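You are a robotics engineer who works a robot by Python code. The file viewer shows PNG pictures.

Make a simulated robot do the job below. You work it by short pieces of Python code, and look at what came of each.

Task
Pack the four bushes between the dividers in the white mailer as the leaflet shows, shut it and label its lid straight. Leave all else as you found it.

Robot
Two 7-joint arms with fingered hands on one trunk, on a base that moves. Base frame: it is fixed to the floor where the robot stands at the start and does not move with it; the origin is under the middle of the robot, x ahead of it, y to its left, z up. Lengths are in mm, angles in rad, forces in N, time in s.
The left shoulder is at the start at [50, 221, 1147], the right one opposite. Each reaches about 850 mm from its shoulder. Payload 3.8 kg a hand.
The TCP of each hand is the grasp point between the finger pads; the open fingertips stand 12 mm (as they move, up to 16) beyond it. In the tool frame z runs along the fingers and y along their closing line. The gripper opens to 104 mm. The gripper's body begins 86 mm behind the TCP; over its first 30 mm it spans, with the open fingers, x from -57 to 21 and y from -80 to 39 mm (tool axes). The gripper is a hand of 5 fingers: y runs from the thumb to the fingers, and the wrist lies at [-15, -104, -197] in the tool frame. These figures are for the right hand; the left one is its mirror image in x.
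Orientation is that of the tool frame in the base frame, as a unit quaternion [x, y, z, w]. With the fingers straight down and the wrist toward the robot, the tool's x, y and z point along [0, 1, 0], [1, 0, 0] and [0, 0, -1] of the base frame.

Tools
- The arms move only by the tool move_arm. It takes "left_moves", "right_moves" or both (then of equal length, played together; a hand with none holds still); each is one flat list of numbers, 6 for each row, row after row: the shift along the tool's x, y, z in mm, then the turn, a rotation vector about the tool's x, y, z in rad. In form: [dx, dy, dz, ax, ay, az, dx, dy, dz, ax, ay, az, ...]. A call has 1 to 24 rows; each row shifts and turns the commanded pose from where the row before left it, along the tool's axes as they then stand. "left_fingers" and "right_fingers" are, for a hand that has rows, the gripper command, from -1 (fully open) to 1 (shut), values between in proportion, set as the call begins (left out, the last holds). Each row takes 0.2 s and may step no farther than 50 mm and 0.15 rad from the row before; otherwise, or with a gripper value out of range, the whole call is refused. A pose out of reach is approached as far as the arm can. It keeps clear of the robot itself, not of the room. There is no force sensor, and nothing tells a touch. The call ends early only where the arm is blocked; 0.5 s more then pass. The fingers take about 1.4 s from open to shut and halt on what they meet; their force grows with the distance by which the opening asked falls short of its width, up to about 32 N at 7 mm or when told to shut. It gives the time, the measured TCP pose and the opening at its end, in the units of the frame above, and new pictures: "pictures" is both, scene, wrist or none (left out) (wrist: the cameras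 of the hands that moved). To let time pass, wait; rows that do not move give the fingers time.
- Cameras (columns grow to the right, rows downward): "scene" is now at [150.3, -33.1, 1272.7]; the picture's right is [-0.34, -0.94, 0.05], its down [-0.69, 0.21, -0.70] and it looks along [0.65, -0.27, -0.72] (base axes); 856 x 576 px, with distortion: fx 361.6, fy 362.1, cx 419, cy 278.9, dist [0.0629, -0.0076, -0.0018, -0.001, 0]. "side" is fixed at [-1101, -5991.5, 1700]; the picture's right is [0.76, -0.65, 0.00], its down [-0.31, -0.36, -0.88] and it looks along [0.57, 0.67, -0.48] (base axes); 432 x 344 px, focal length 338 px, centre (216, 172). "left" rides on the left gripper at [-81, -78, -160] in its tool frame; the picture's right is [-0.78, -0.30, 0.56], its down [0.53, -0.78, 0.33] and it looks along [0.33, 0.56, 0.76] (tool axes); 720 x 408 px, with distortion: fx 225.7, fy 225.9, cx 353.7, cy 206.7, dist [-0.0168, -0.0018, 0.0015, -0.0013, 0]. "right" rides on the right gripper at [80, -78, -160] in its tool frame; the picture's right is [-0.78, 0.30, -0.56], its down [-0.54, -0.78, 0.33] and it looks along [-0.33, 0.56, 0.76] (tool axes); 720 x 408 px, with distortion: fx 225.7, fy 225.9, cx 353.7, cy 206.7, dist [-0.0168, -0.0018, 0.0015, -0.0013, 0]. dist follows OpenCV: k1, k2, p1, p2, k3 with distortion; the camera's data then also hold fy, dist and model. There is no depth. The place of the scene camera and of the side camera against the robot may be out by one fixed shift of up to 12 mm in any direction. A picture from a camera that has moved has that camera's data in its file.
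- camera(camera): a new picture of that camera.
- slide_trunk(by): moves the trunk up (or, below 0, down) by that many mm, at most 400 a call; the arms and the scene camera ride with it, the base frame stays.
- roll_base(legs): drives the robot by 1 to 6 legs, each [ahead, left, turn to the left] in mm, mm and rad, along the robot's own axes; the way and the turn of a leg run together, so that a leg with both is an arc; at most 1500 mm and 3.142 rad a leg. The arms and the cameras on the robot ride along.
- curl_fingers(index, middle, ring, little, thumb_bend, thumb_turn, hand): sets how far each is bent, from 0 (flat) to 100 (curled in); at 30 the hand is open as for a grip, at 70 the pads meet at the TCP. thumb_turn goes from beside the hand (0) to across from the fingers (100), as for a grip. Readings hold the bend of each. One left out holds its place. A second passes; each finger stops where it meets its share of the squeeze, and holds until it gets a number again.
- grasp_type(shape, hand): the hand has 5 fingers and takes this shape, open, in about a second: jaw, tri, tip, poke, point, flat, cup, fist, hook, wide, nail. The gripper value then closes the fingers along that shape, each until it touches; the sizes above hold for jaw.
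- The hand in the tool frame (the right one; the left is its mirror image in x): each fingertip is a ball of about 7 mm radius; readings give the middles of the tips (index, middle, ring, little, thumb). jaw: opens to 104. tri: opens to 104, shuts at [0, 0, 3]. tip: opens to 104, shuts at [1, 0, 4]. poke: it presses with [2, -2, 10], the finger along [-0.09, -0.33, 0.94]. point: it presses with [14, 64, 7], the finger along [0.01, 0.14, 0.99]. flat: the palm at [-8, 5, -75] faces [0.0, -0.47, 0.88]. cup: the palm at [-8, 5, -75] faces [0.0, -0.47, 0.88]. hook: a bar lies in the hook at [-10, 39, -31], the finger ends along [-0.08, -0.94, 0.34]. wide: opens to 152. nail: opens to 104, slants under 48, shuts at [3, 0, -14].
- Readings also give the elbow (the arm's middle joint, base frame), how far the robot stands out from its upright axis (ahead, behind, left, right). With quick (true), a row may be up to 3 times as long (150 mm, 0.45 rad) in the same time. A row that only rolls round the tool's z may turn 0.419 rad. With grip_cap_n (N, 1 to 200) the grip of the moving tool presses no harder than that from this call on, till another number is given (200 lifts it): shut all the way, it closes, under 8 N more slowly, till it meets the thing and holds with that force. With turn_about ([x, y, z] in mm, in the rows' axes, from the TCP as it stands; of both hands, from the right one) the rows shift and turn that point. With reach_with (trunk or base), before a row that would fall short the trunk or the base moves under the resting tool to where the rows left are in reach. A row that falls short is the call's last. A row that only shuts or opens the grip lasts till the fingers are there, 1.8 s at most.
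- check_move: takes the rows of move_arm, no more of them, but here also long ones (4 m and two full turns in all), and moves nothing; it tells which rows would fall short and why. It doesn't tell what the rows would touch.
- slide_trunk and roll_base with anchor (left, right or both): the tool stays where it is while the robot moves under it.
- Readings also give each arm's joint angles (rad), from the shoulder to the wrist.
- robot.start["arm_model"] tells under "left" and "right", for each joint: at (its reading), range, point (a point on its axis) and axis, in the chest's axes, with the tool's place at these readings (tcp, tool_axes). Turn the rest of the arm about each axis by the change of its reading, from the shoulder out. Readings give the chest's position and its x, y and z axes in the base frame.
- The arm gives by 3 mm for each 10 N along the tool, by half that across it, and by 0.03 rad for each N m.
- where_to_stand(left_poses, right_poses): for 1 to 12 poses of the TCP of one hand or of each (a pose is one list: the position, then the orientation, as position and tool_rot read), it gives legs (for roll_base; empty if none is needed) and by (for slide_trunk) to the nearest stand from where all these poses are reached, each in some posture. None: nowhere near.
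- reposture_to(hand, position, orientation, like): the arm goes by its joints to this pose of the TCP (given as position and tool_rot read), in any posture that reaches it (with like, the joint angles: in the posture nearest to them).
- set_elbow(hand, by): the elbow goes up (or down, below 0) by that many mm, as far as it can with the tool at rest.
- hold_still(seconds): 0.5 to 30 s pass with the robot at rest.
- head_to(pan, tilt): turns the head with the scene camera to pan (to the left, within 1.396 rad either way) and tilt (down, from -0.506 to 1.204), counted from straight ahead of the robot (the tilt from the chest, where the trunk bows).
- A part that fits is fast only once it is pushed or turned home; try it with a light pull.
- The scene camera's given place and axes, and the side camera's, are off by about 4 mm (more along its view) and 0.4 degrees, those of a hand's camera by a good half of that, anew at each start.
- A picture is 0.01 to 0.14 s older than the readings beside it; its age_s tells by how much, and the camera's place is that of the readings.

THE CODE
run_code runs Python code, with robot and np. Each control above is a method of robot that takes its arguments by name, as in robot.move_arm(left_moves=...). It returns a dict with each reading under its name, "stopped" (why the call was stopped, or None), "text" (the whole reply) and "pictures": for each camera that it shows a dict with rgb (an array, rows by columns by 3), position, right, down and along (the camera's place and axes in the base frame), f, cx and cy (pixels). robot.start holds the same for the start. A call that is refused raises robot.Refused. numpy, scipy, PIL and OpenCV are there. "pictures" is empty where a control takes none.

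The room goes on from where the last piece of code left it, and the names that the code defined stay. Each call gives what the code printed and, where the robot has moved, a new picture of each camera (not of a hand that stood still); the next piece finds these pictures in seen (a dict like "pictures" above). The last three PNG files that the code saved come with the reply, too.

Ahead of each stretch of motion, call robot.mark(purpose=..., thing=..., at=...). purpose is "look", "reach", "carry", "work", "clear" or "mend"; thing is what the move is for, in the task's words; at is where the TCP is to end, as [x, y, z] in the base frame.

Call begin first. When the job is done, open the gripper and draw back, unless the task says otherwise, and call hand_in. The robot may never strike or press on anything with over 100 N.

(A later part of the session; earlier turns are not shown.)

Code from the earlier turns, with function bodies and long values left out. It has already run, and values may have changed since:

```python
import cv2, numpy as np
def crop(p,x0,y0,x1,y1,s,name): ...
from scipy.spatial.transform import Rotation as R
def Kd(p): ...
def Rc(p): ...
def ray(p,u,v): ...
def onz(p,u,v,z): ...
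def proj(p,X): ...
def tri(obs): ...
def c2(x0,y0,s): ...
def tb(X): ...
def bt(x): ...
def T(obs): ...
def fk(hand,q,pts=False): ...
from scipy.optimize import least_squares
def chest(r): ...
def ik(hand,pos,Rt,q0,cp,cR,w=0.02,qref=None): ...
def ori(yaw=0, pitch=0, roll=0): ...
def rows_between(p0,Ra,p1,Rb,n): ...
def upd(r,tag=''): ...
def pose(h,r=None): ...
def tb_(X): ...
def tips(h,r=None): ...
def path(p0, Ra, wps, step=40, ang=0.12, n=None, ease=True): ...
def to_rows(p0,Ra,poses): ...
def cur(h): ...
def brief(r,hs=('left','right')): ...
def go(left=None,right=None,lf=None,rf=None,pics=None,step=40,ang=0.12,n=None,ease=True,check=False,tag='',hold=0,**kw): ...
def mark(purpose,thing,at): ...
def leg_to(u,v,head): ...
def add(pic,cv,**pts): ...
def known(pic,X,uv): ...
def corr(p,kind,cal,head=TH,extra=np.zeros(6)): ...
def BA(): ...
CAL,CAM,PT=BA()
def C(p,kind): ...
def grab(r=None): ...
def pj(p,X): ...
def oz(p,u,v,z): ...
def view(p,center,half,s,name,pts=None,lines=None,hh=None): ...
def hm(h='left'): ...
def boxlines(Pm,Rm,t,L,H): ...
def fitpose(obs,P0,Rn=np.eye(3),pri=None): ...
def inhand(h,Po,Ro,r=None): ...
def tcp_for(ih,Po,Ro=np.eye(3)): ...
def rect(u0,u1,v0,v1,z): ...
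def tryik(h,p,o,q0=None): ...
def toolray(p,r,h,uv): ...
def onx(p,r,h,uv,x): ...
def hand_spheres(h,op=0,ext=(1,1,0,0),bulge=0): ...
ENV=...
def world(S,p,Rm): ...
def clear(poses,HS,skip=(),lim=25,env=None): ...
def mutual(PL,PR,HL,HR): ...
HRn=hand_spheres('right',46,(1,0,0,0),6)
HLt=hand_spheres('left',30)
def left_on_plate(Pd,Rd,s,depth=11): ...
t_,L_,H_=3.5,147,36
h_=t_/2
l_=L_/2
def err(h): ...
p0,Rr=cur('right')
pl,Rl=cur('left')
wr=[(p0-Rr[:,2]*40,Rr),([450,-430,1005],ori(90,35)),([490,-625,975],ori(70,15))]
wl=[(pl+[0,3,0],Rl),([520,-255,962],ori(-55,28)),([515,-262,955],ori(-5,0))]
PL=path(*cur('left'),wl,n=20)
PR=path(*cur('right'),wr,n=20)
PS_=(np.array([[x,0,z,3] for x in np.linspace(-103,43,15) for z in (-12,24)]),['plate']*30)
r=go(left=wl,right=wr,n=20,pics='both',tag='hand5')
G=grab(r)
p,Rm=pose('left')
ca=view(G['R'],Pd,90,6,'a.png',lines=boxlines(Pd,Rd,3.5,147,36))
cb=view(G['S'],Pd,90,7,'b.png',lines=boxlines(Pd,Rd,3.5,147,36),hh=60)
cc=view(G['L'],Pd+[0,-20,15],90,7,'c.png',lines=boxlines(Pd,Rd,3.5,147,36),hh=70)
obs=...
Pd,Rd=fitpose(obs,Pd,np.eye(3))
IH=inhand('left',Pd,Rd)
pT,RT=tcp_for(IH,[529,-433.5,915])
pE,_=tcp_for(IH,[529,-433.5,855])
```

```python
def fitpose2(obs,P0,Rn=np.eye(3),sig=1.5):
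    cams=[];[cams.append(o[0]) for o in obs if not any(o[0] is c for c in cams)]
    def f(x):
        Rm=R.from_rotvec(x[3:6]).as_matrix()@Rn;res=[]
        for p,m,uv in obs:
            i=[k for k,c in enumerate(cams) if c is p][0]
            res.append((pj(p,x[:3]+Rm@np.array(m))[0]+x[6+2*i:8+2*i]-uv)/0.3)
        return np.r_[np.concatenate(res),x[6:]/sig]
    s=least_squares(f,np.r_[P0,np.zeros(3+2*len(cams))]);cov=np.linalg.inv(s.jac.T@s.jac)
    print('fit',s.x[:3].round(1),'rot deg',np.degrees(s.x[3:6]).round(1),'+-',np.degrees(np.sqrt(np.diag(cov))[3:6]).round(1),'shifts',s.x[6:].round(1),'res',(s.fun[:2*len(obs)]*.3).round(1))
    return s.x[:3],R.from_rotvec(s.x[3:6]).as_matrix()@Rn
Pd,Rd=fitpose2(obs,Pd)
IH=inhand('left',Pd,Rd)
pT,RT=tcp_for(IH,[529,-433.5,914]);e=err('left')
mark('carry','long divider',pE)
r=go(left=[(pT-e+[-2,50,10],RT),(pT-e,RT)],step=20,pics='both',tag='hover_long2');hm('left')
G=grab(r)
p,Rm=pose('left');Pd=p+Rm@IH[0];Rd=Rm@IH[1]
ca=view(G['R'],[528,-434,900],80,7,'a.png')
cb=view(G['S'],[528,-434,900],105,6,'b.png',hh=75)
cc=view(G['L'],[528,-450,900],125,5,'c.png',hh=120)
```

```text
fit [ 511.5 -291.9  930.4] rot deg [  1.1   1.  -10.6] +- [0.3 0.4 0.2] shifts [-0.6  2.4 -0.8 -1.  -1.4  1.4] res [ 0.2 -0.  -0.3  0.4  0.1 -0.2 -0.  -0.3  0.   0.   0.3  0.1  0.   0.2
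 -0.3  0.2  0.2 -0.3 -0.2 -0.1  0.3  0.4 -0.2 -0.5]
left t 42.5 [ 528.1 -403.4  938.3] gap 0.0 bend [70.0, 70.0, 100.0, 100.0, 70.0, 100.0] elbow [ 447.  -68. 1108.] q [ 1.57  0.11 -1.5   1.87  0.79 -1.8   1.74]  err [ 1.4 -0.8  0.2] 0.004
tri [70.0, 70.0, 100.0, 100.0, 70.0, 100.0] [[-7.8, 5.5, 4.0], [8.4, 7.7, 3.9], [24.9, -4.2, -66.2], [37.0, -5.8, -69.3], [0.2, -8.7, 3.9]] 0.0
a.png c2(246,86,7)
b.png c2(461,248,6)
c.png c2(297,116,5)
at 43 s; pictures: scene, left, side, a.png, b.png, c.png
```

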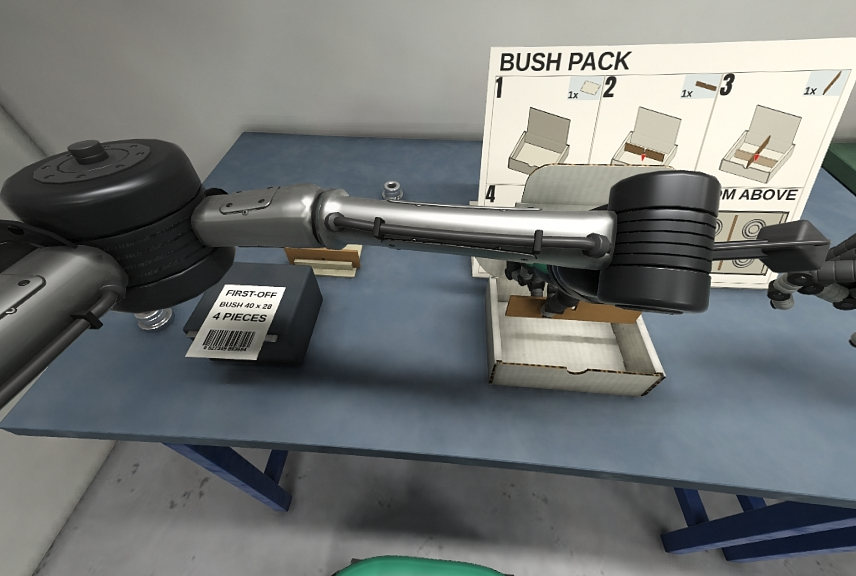

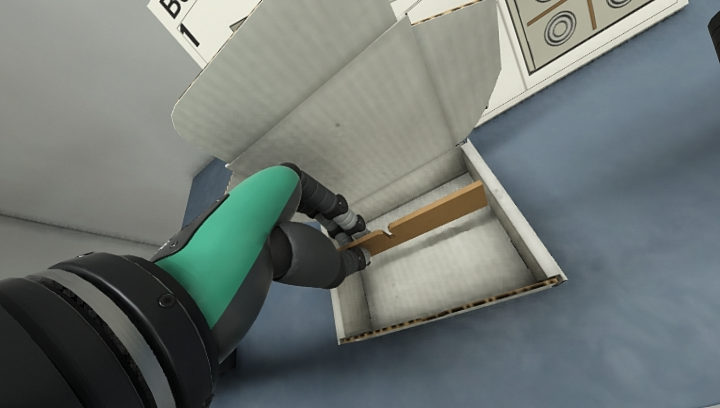

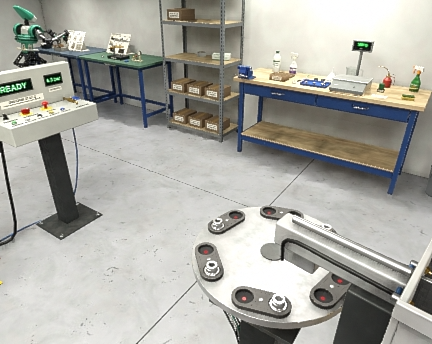

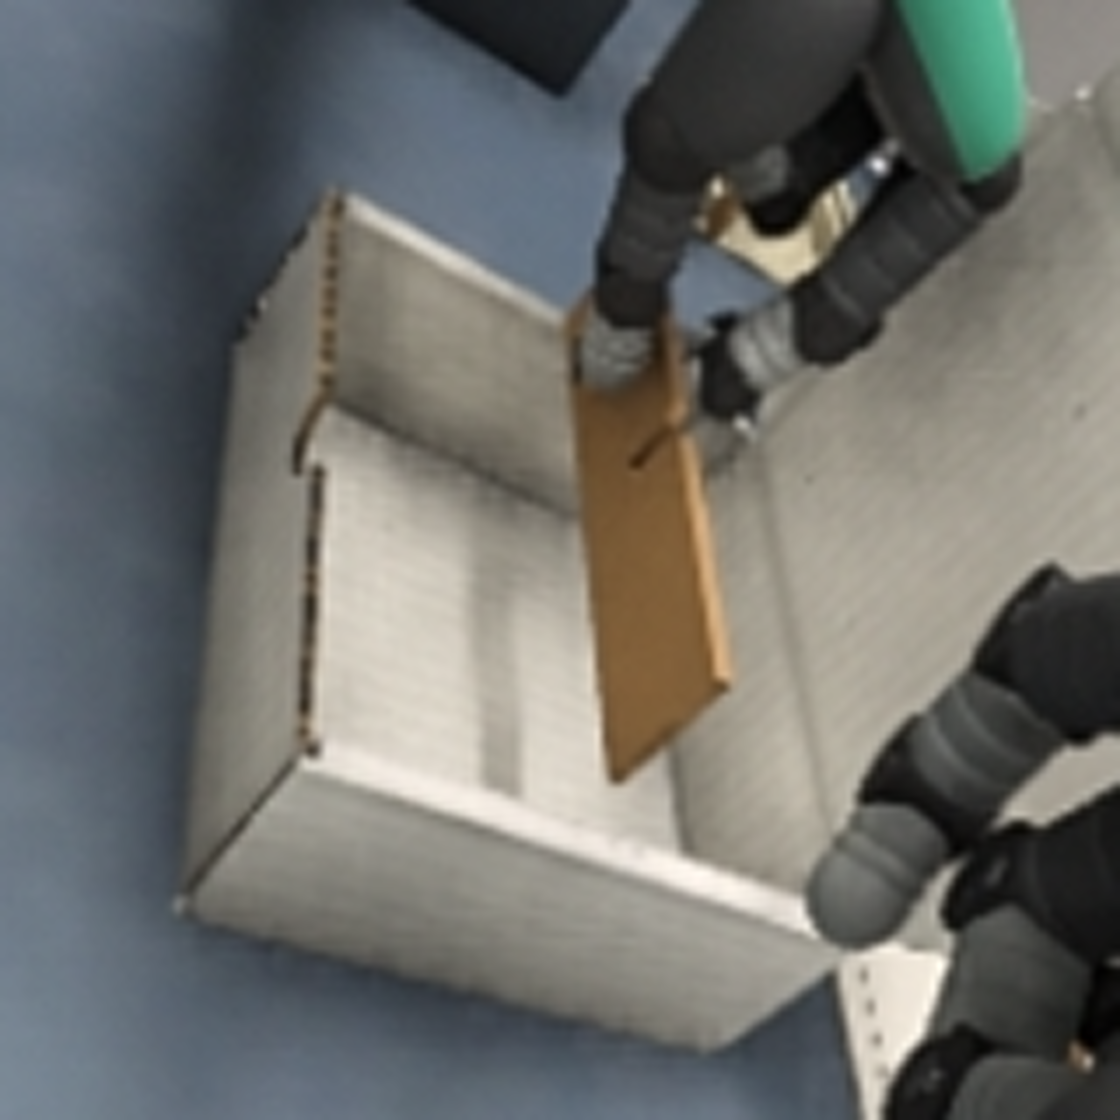

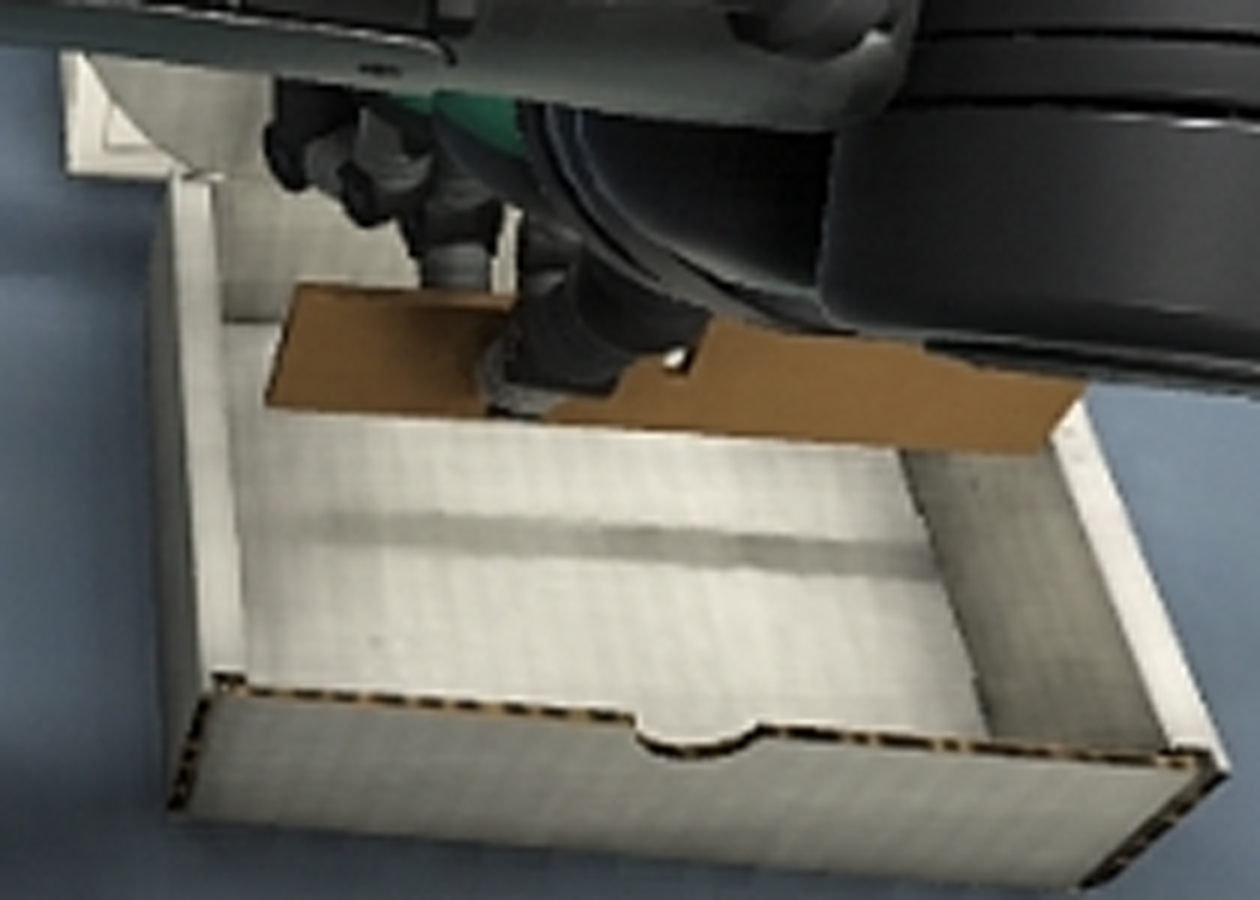

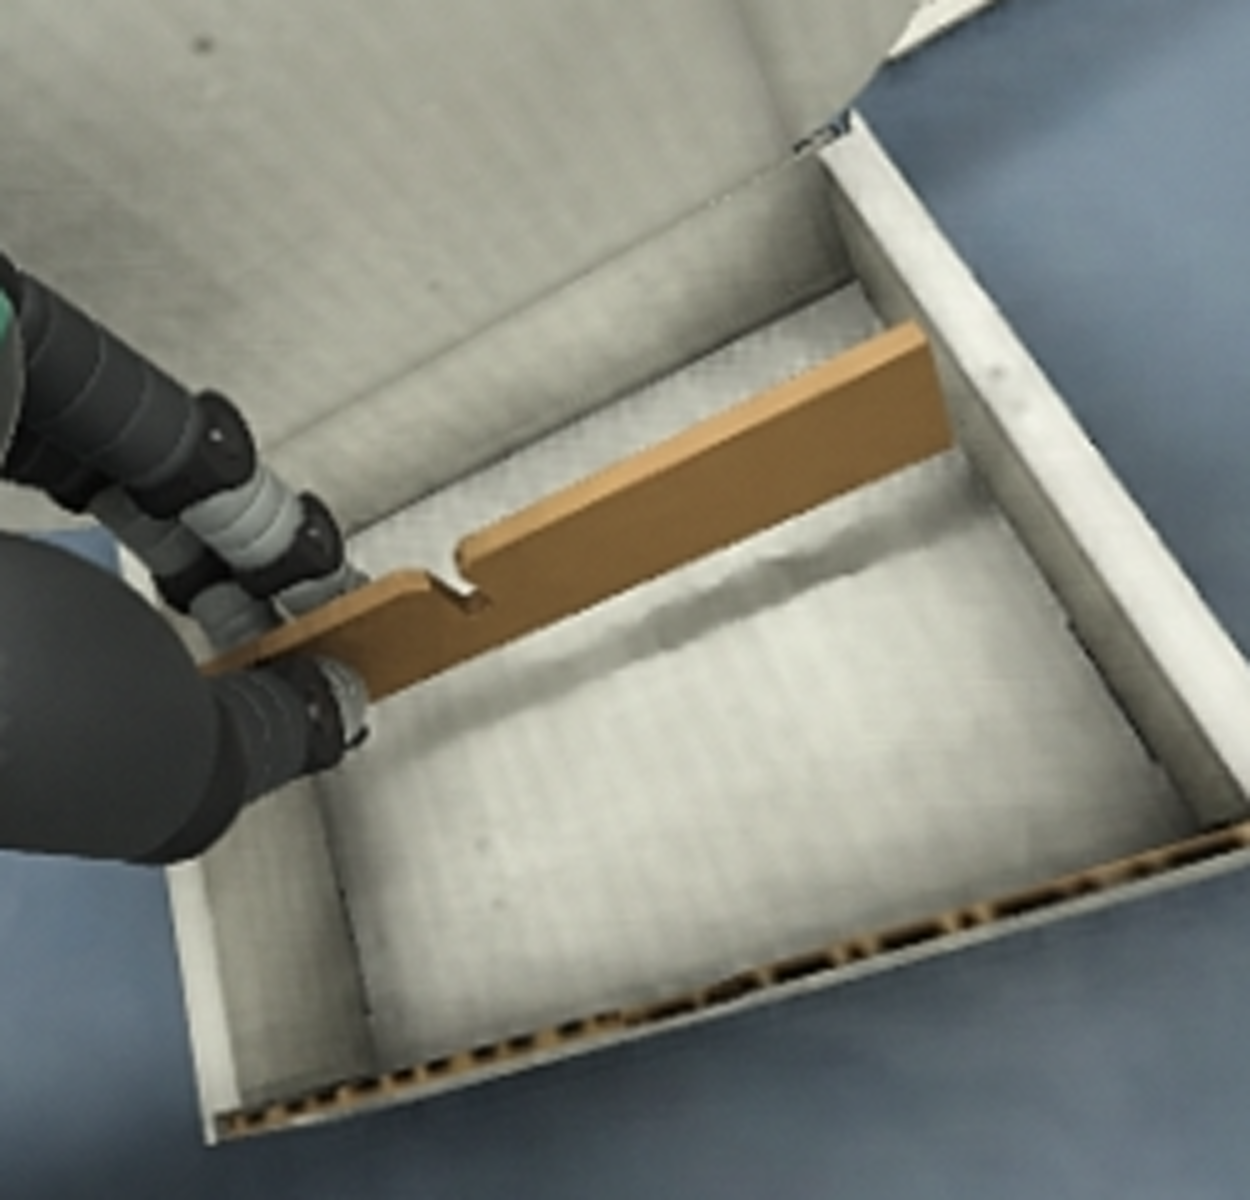

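```python
def adj(p,x):
    q=dict(p);Rm=Rc(p);q['position']=np.array(p['position'])+Rm.T@x[:3]
    q['right'],q['down'],q['along']=R.from_rotvec(x[3:]).as_matrix()@Rm;return q
def joint(G,stat,mov=None,P0=None,R0=np.eye(3),free=(),sig={'S':(1.5,.003),'L':(.8,.003),'R':(1.5,.004)},ref=None):
    ref=ref or PT
    ks=list(stat);names=sorted({n for k in ks for n in stat[k]})
    X0=np.array([ref[n] for n in names]);nk=len(ks)
    def un(x): return {k:adj(G[k],x[6*i:6*i+6]) for i,k in enumerate(ks)},x[6*nk+6:].reshape(-1,3)
    def f(x):
        cams,X=un(x);res=[];xm=x[6*nk:6*nk+6]
        for k,m,uv in (mov or []): res.append((pj(cams[k],xm[:3]+R.from_rotvec(xm[3:]).as_matrix()@R0@np.array(m))[0]-uv)/0.35)
        for k in ks:
            for n,uv in stat[k].items(): res.append((pj(cams[k],X[names.index(n)])[0]-uv)/0.45)
        for i,k in enumerate(ks): res.append(x[6*i:6*i+6]/np.repeat(sig[k],3))
        res.append(((X-X0)/np.array([[3.0 if n in free else 0.6] for n in names])).ravel())
        res.append((xm-np.r_[P0 if P0 is not None else [0,0,0],0,0,0])*1e-3)
        return np.concatenate(res)
    s=least_squares(f,np.r_[np.zeros(6*nk),P0 if P0 is not None else [0,0,0],0,0,0,X0.ravel()],loss='soft_l1',x_scale='jac')
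    cams,X=un(s.x);xm=s.x[6*nk:6*nk+6]
    if mov: print('obj',xm[:3].round(1),'rot',np.degrees(xm[3:]).round(1),'res',(s.fun[:2*len(mov)]*.35).round(1))
    print({k:(s.x[6*i:6*i+3].round(1),(1000*s.x[6*i+3:6*i+6]).round(1)) for i,k in enumerate(ks)})
    print({n:X[i].round(1).tolist() for i,n in enumerate(names) if n in free})
    return cams,xm[:3],R.from_rotvec(xm[3:]).as_matrix()@R0,{n:X[i] for i,n in enumerate(names)}
PT.update(iFL=np.array([469,-353,905.5]),iFR=np.array([469,-514,905.5]),iBR=np.array([589,-514,905.5]))
stat={'S':dict(FLt=cb(201,694),FRt=cb(1229,773),BLt=cb(172,180),iFL=cb(246,676),iFR=cb(1166,748),FLb=cb(175,812),FRb=cb(1087,888),notchL=cb(634,716),notchR=cb(762,727)),
'L':dict(FLt=cc(208,1143),FRt=(567,281),BRt=cc(856,108),iFL=cc(238,1108),iBR=cc(816,157),inBR=cc(857,279),dot2=cc(436,286),dot1=cc(204,44),iFR=(550,279)),
'R':dict(FLt=ca(333,187),FRt=ca(303,757),FLb=ca(236,345),FRb=ca(180,908),dot2=ca(810,479),dot1=ca(1079,410),notchL=ca(328,398),notchR=ca(317,465),iFR=ca(324,742))}
mov=[('S',(h_,l_,H_),cb(298,284)),('S',(-h_,l_,0),cb(266,405)),('S',(-h_,-l_,0),cb(1047,453)),('L',(h_,-l_,H_),cc(915,319)),('L',(-h_,-l_,H_),cc(930,339)),('L',(-h_,-l_,0),cc(955,444)),('L',(h_,-5.8,H_),cc(457,543)),('L',(-h_,-5.8,H_),cc(466,561)),('R',(h_,-l_,H_),ca(732,686)),('R',(-h_,-l_,0),ca(611,780)),('R',(-h_,l_,0),ca(567,330))]
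print('predicted',Pd.round(1))
cams,Pd2,Rd2,X=joint(G,stat,mov,Pd,free=('iFL','iFR','iBR','inBR','BRt','FRt','FLt'))
BOXL=[rect(464,593,-343.7,-523.5,905.5),rect(467,590,-353,-514,905.5),rect(467,590,-353,-514,855)]
view(cams['L'],[528,-450,900],140,4,'c.png',hh=120,lines=BOXL+boxlines(Pd2,Rd2,t_,L_,H_))
view(cams['R'],[528,-434,900],80,7,'a.png',lines=BOXL+boxlines(Pd2,Rd2,t_,L_,H_))
```

```text
predicted [ 527.9 -433.   914. ]
obj [ 528.  -433.2  911.5] rot [-0.2  0.  -0.2] res [-0.1 -0.3  0.4  0.2 -1.8 -0.4  0.   0.2 -0.2  0.3  0.2 -0.1  0.6 -0.5
  0.2  0.   0.3 -0.8 -0.  -0.1 -0.1 -0.2]
{'S': (array([ 0.6, -0.3, -0.2]), array([0.6, 0.5, 0.7])), 'L': (array([0.3, 0.1, 1.6]), array([1.1, 1.9, 0.5])), 'R': (array([-0.3, -1.9,  0.5]), array([ 2.6, -1.5,  1.8]))}
{'BRt': [595.4, -523.8, 904.4], 'FLt': [464.6, -343.4, 904.7], 'FRt': [462.9, -521.8, 906.1], 'iBR': [589.3, -513.5, 905.7], 'iFL': [468.6, -351.8, 905.1], 'iFR': [467.1, -514.8, 904.1], 'inBR': [589.5, -513.5, 858.3]}
c.png c2(283,116,4)
a.png c2(246,86,7)
at 43 s; pictures: c.png, a.png
```

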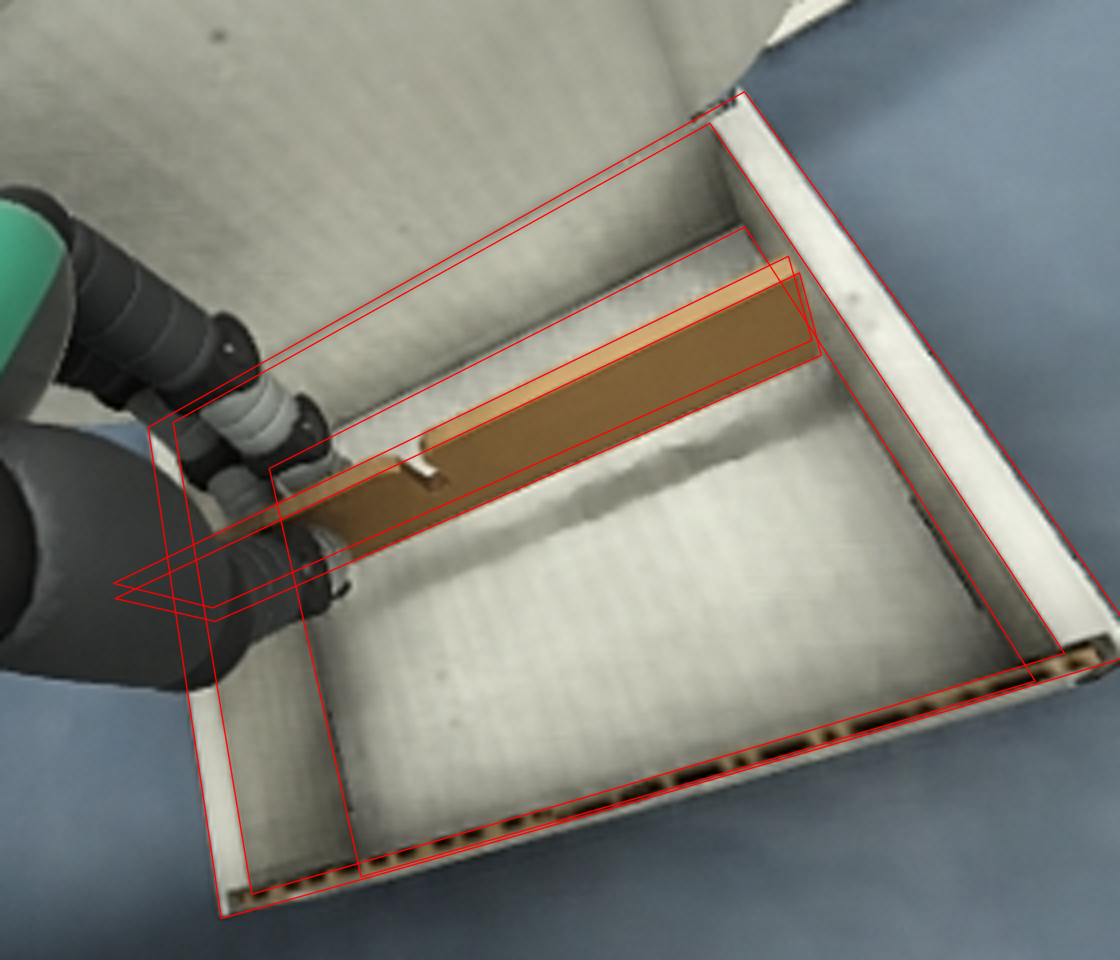

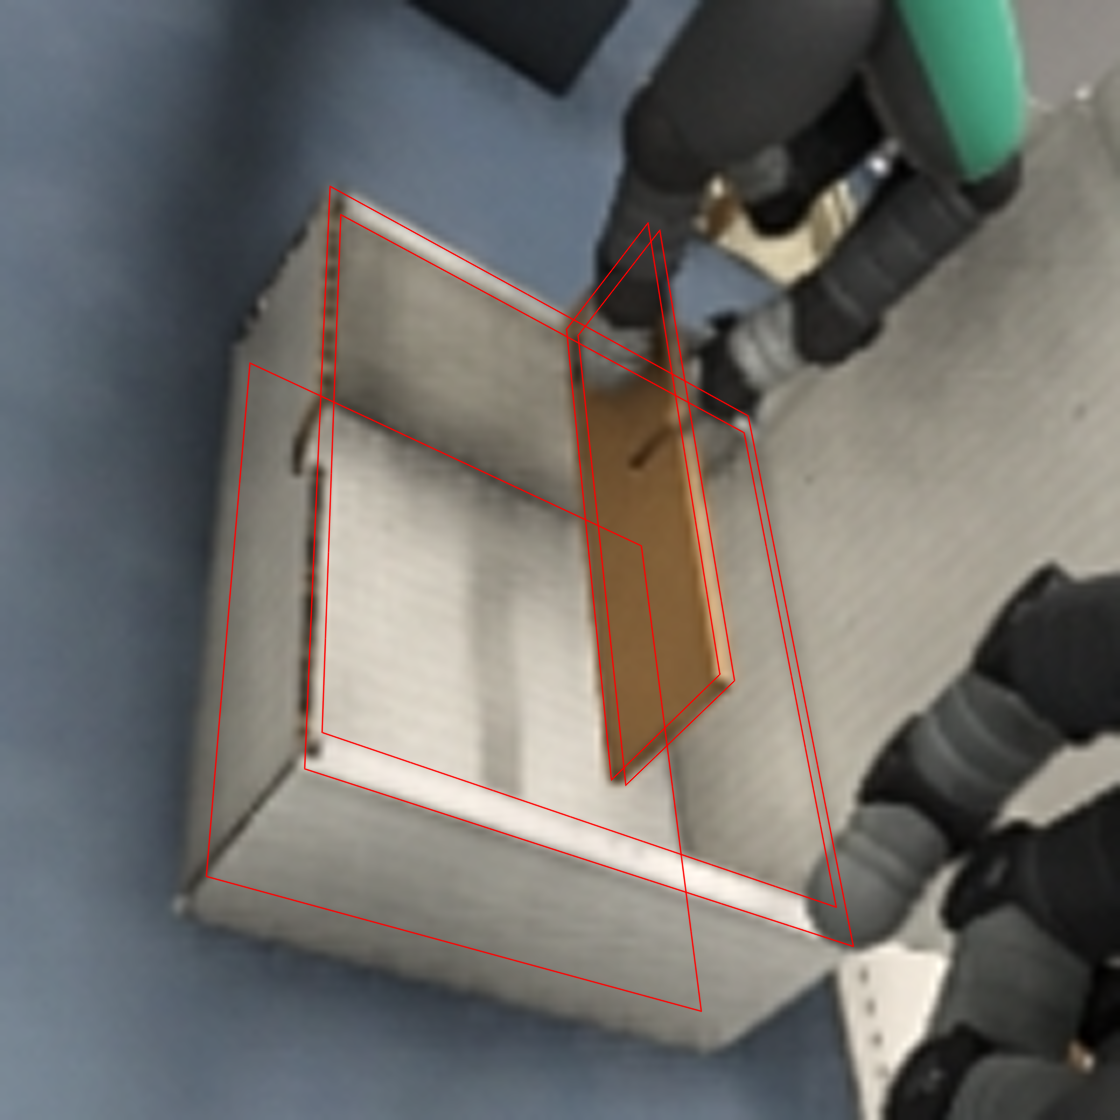

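```python
IH=inhand('left',Pd2,Rd2)
pE,RE=tcp_for(IH,[529.5,-433.1,854.6])
c0_,R0_=cur('left');Rm=pose('left')[1];RC=RE@Rm.T@R0_
r=go(left=[(pE-err('left')+[0,0,5],RC)],step=13,tag='down_long')
p,Rm=pose('left');print('plate',(p+Rm@IH[0]).round(1),np.degrees(R.from_matrix(Rm@IH[1]).as_rotvec()).round(1))
r=go(left=[(pE-err('left')+[0,0,-0.3],RC)],n=2,pics='both',tag='down_long2')
p,Rm=pose('left');Pd=p+Rm@IH[0];Rd=Rm@IH[1];print('plate',Pd.round(1),np.degrees(R.from_matrix(Rd).as_rotvec()).round(1))
G=grab(r)
ca=view(G['R'],[528,-434,890],80,7,'a.png',lines=boxlines(Pd,Rd,t_,L_,H_))
cc=view(G['L'],[528,-450,880],140,4,'c.png',hh=130,lines=BOXL+boxlines(Pd,Rd,t_,L_,H_))
```

```text
left t 44.0 [ 529.1 -402.4  887.2] gap 0.0 bend [70.0, 70.0, 100.0, 100.0, 70.0, 100.0] elbow [ 443.  -69. 1087.] q [ 1.5   0.11 -1.59  1.83  0.7  -1.72  1.78]  err [1.  0.1 0.9] 0.002
plate [ 529.2 -432.2  860.4] [-0.2  0.   0.3]
left t 44.8 [ 531.1 -404.4  880. ] gap 0.0 bend [70.0, 70.0, 100.0, 100.0, 70.0, 100.0] elbow [ 442.  -69. 1082.] q [ 1.49  0.11 -1.6   1.82  0.7  -1.71  1.78]  err [ 2.6 -0.8 -0.3] 0.002
plate [ 531.3 -434.2  853.2] [-0.2  0.   0.3]
a.png c2(243,89,7)
c.png c2(266,99,4)
at 45 s; pictures: scene, left, side, a.png, c.png
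```

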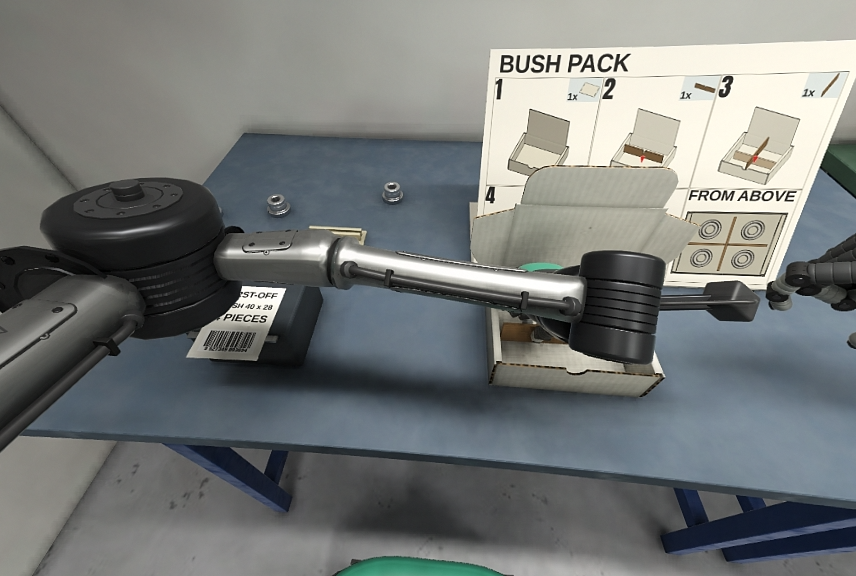

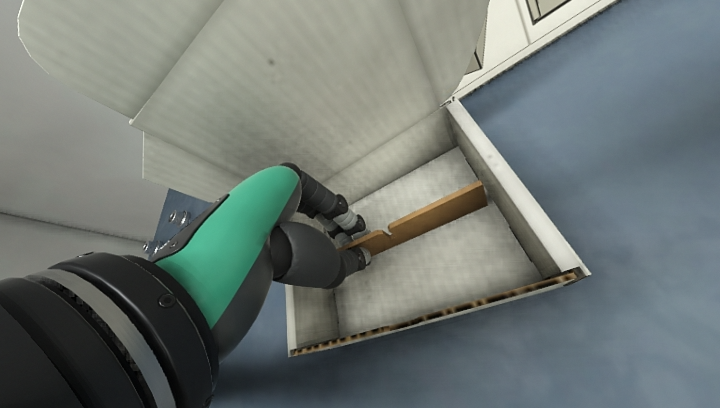

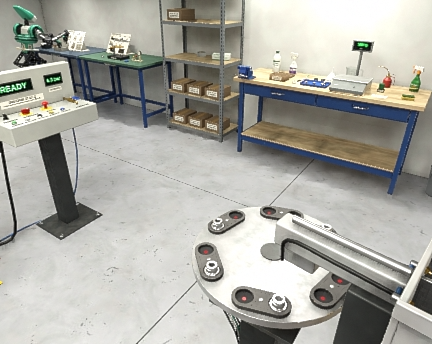

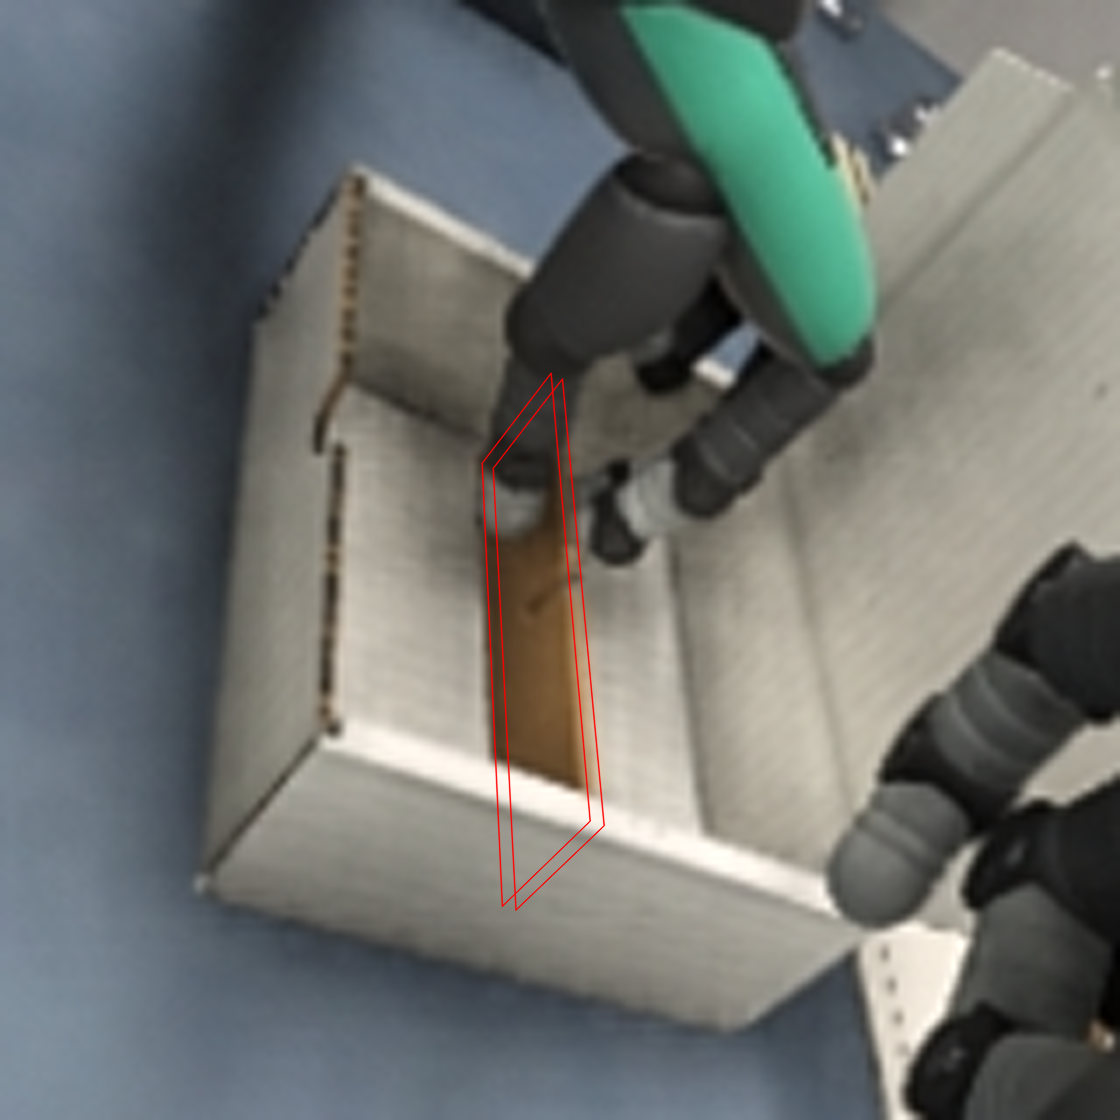

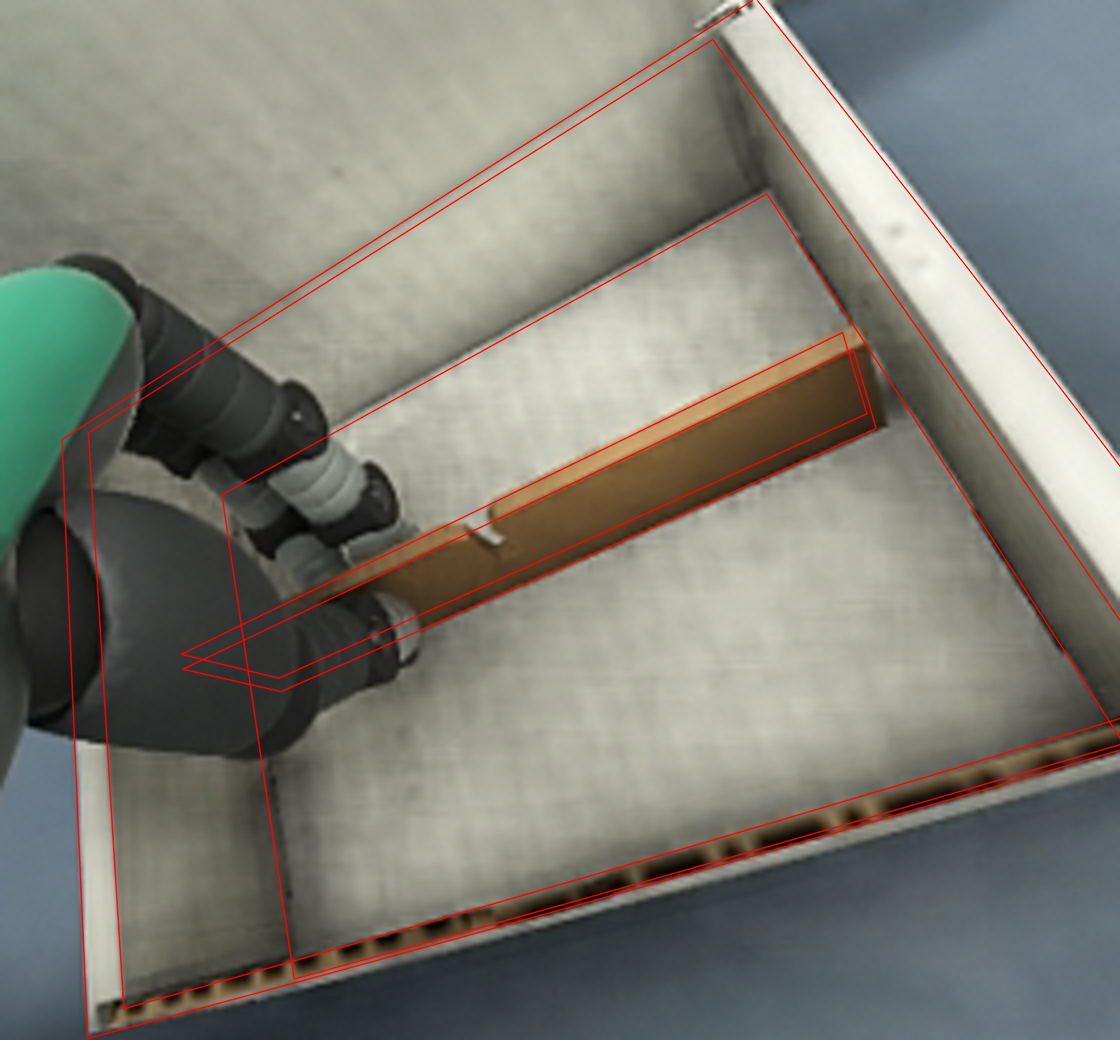

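```python
cc=view(G['L'],[487,195],50,12,'c.png')
for n,uv in dict(backcorner=(766,189),wall1=(975,512),wall2=(1060,650),left1=(273,780),left2=(291,897),back2=(350,417),plateBR=(887,424),plate2=(430,625)).items(): print(n,oz(G['L'],*c2(266,99,4)(*uv),855))
```

```text
c.png c2(437,145,12)
backcorner [ 591.2 -514.4  855. ]
wall1 [ 507.8 -514.   855. ]
wall2 [ 482.3 -513.6  855. ]
left1 [ 508.6 -355.6  855. ]
left2 [ 482.8 -355.6  855. ]
back2 [ 591.9 -399.3  855. ]
plateBR [ 529.2 -509.6  855. ]
plate2 [ 528.8 -406.3  855. ]
at 45 s; pictures: c.png
```

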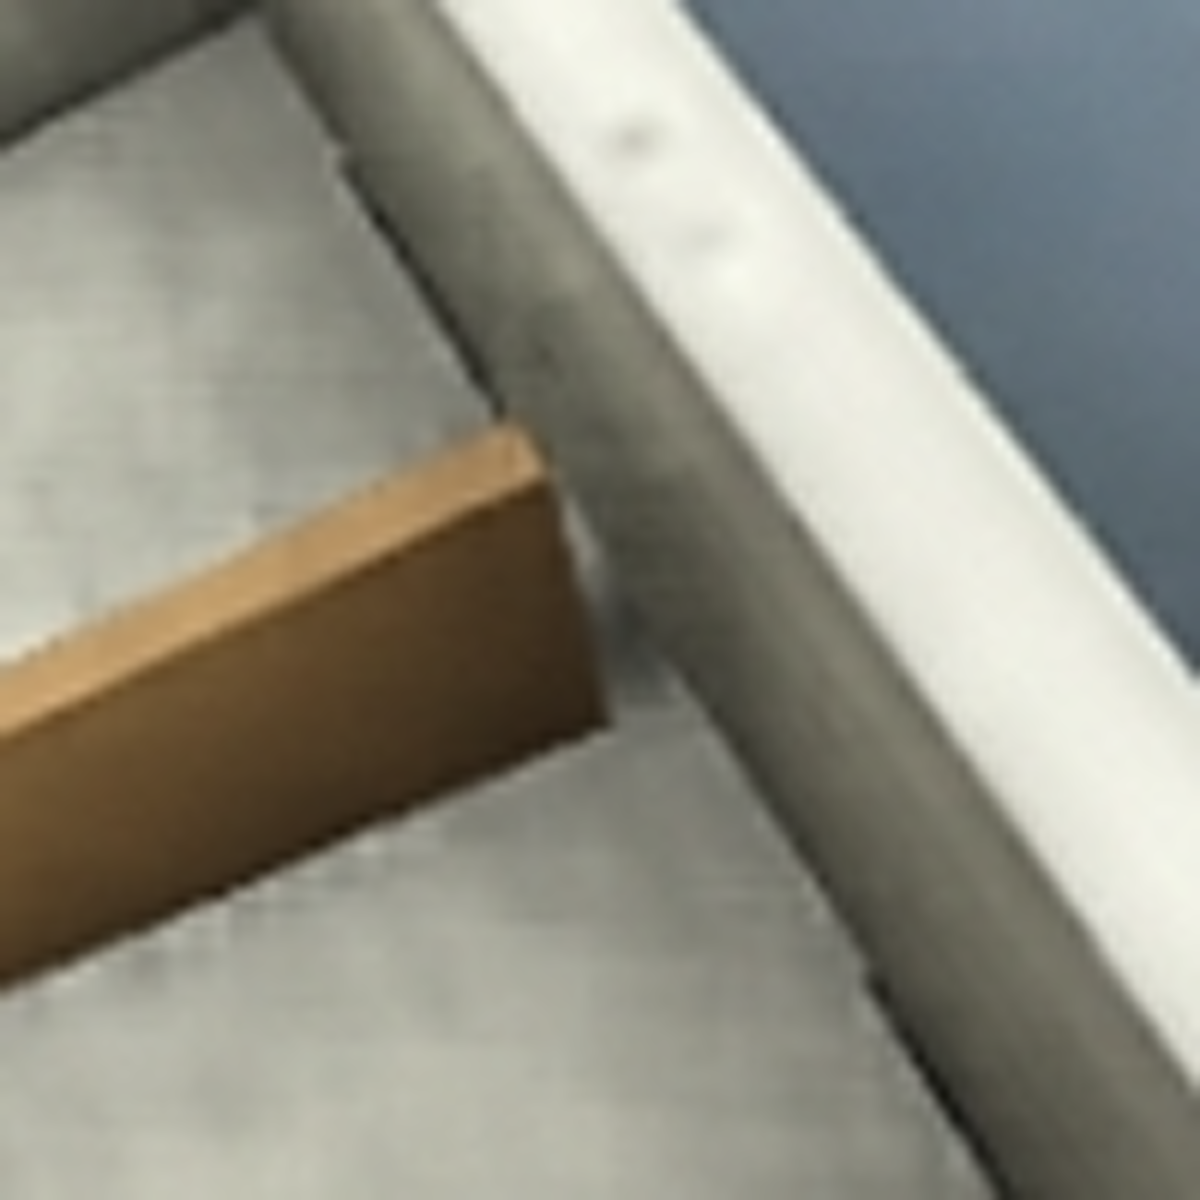

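```python
c0_,R0_=cur('left')
r=go(left=[(c0_+[-0.3,1.3,0],R0_)],tag='ctr_long')
mark('clear','long divider',c0_)
r=go(left=[cur('left')],lf=0.62,tag='rel_long',pics='both');hm('left')
G=grab(r)
ca=view(G['R'],[528,-434,890],80,7,'a.png',lines=boxlines(Pd,Rd,t_,L_,H_))
cc=view(G['L'],[528,-450,880],140,4,'c.png',hh=130)
```

```text
left t 45.5 [ 530.6 -403.1  879.3] gap 0.0 bend [70.0, 70.0, 100.0, 100.0, 70.0, 100.0] elbow [ 439.  -66. 1080.] q [ 1.49  0.11 -1.6   1.83  0.69 -1.71  1.78]  err [ 2.4 -0.8 -1. ] 0.002
left t 47.3 [ 530.6 -403.2  879.3] gap 19.3 bend [62.0, 62.0, 96.0, 97.0, 62.0, 100.0] elbow [ 439.  -66. 1080.] q [ 1.49  0.11 -1.6   1.83  0.69 -1.71  1.78]  err [ 2.4 -1.  -1. ] 0.002
tri [62.0, 62.0, 96.0, 97.0, 62.0, 100.0] [[-7.6, 16.6, 5.5], [9.1, 17.5, 4.1], [24.7, -6.3, -56.5], [36.0, -8.0, -63.3], [0.3, -18.2, 3.3]] 19.3
a.png c2(243,90,7)
c.png c2(268,97,4)
at 47 s; pictures: scene, left, side, a.png, c.png
```

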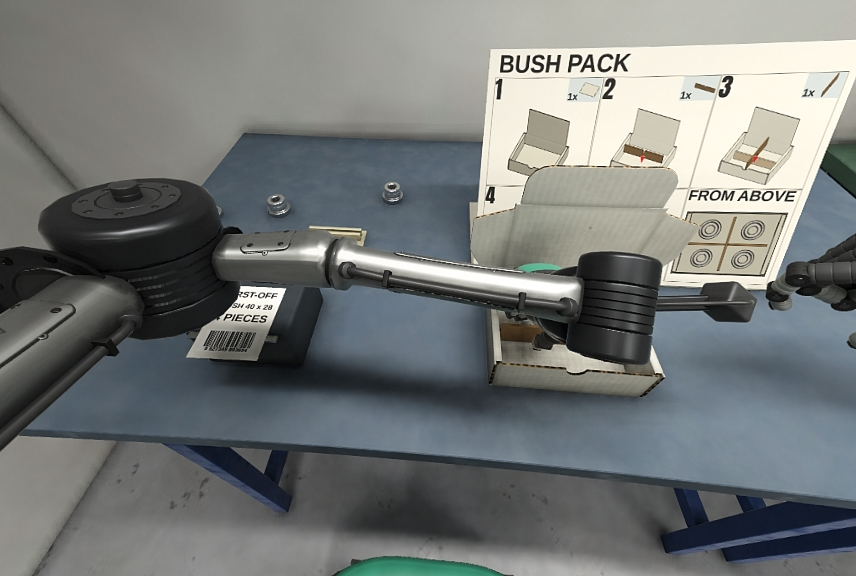

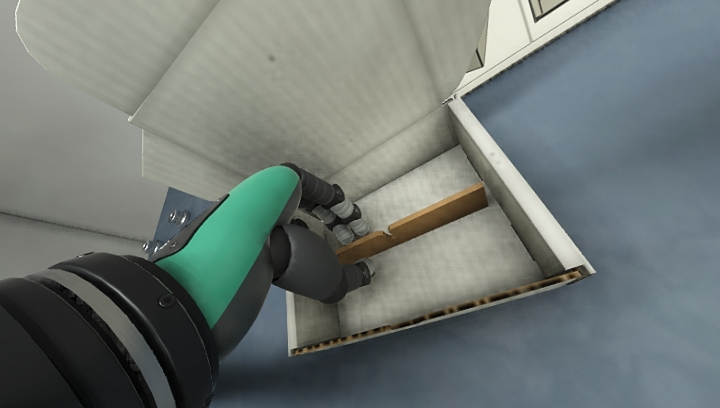

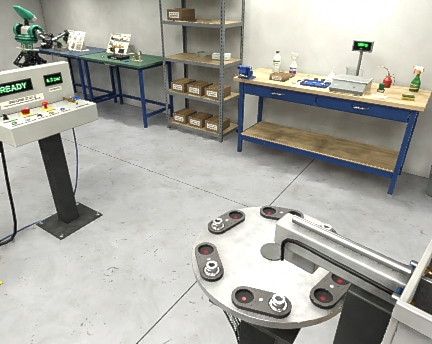

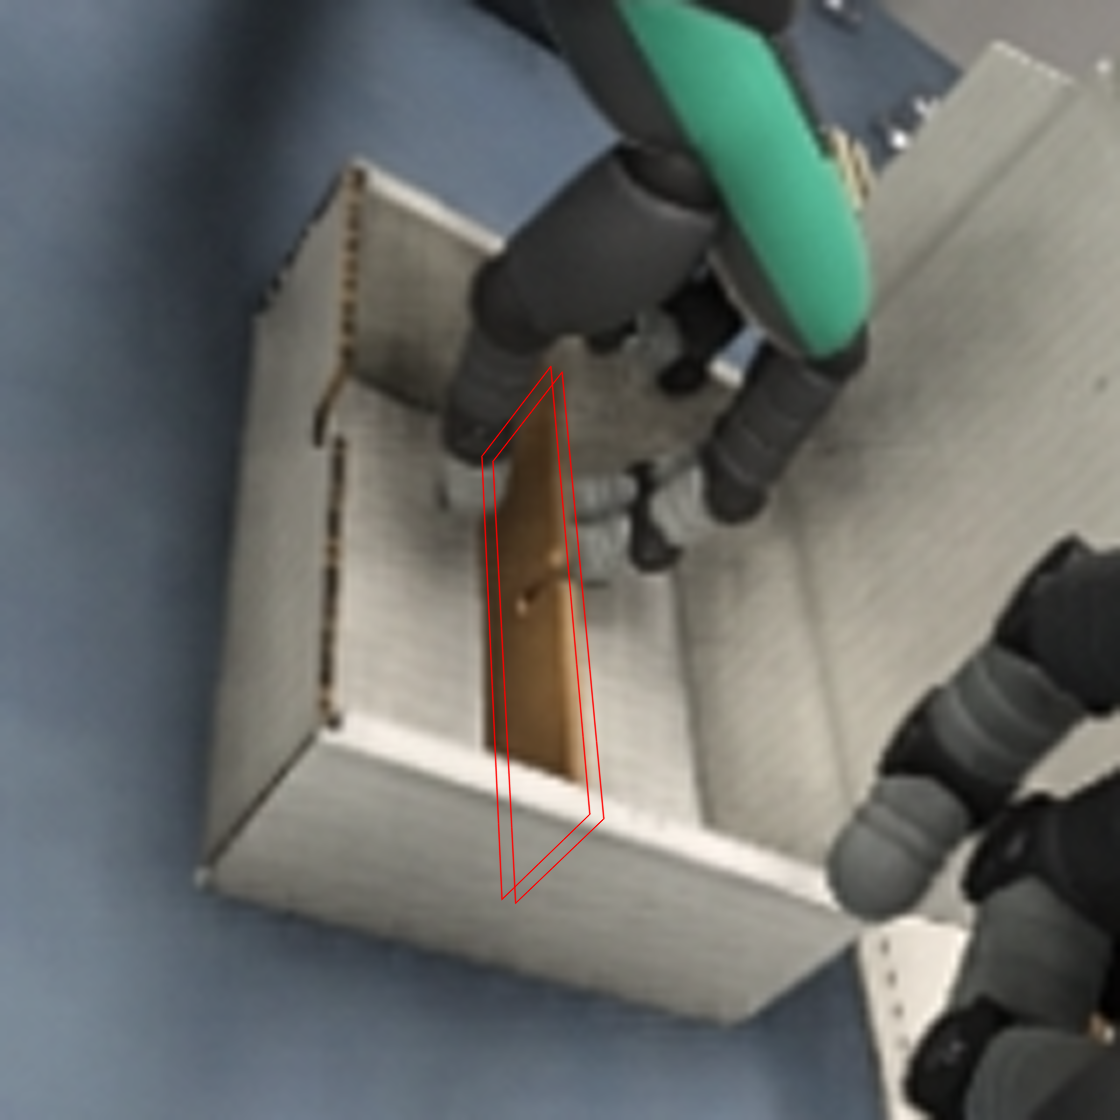

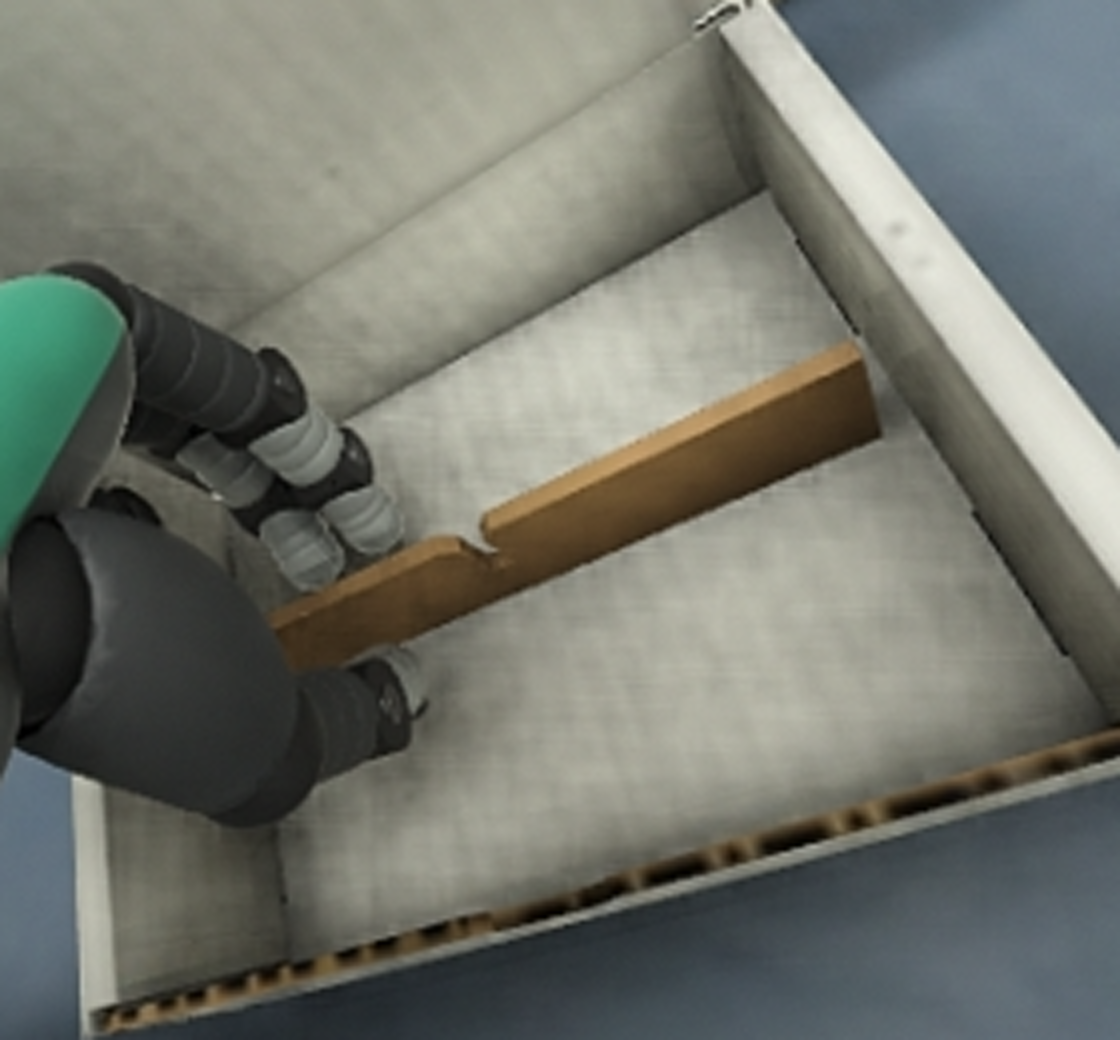

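```python
c0_,R0_=cur('left')
ENV['long']=([527.5,-508,851],[531.5,-360,891])
w=[(c0_+[0,0,22],R0_),(c0_+[-3,8,55],R0_),([535,-255,965],ori(0)),([625,-140,965],ori(0)),([644.5,-118.5,925],ori(0))]
PL=path(*cur('left'),w,step=35)
print(clear(PL,hand_spheres('left',22)))
mark('reach','short divider',[646,-119,884])
r=go(left=w,step=35,pics='both',tag='pre_short')
G=grab(r)
sl=boxlines(np.array([645.5,-95.2,854.7]),np.eye(3),3.5,113,36)
ca=view(G['R'],[528,-434,890],80,7,'a.png')
cb=view(G['S'],[528,-434,890],105,6,'b.png',hh=75)
cc=view(G['L'],[646,-110,890],110,5,'c.png',lines=sl,pts=tips('left'))
```

```text
{'lid': (23.8, 'f0', 0), 'flaps': (22.1, 'f0', 4), 'long': (7.7, 'f1', 0)}
left t 50.4 [ 646.4 -119.2  924.4] gap 19.3 bend [62.0, 62.0, 95.0, 96.0, 62.0, 100.0] elbow [ 341.  156. 1112.] q [ 1.48  0.97 -1.38  1.99  0.89 -1.28  1.07]  err [ 1.9 -0.7 -0.6] 0.004
a.png c2(243,89,7)
b.png c2(458,254,6)
c.png c2(260,149,5)
at 50 s; pictures: scene, left, side, a.png, b.png, c.png
```

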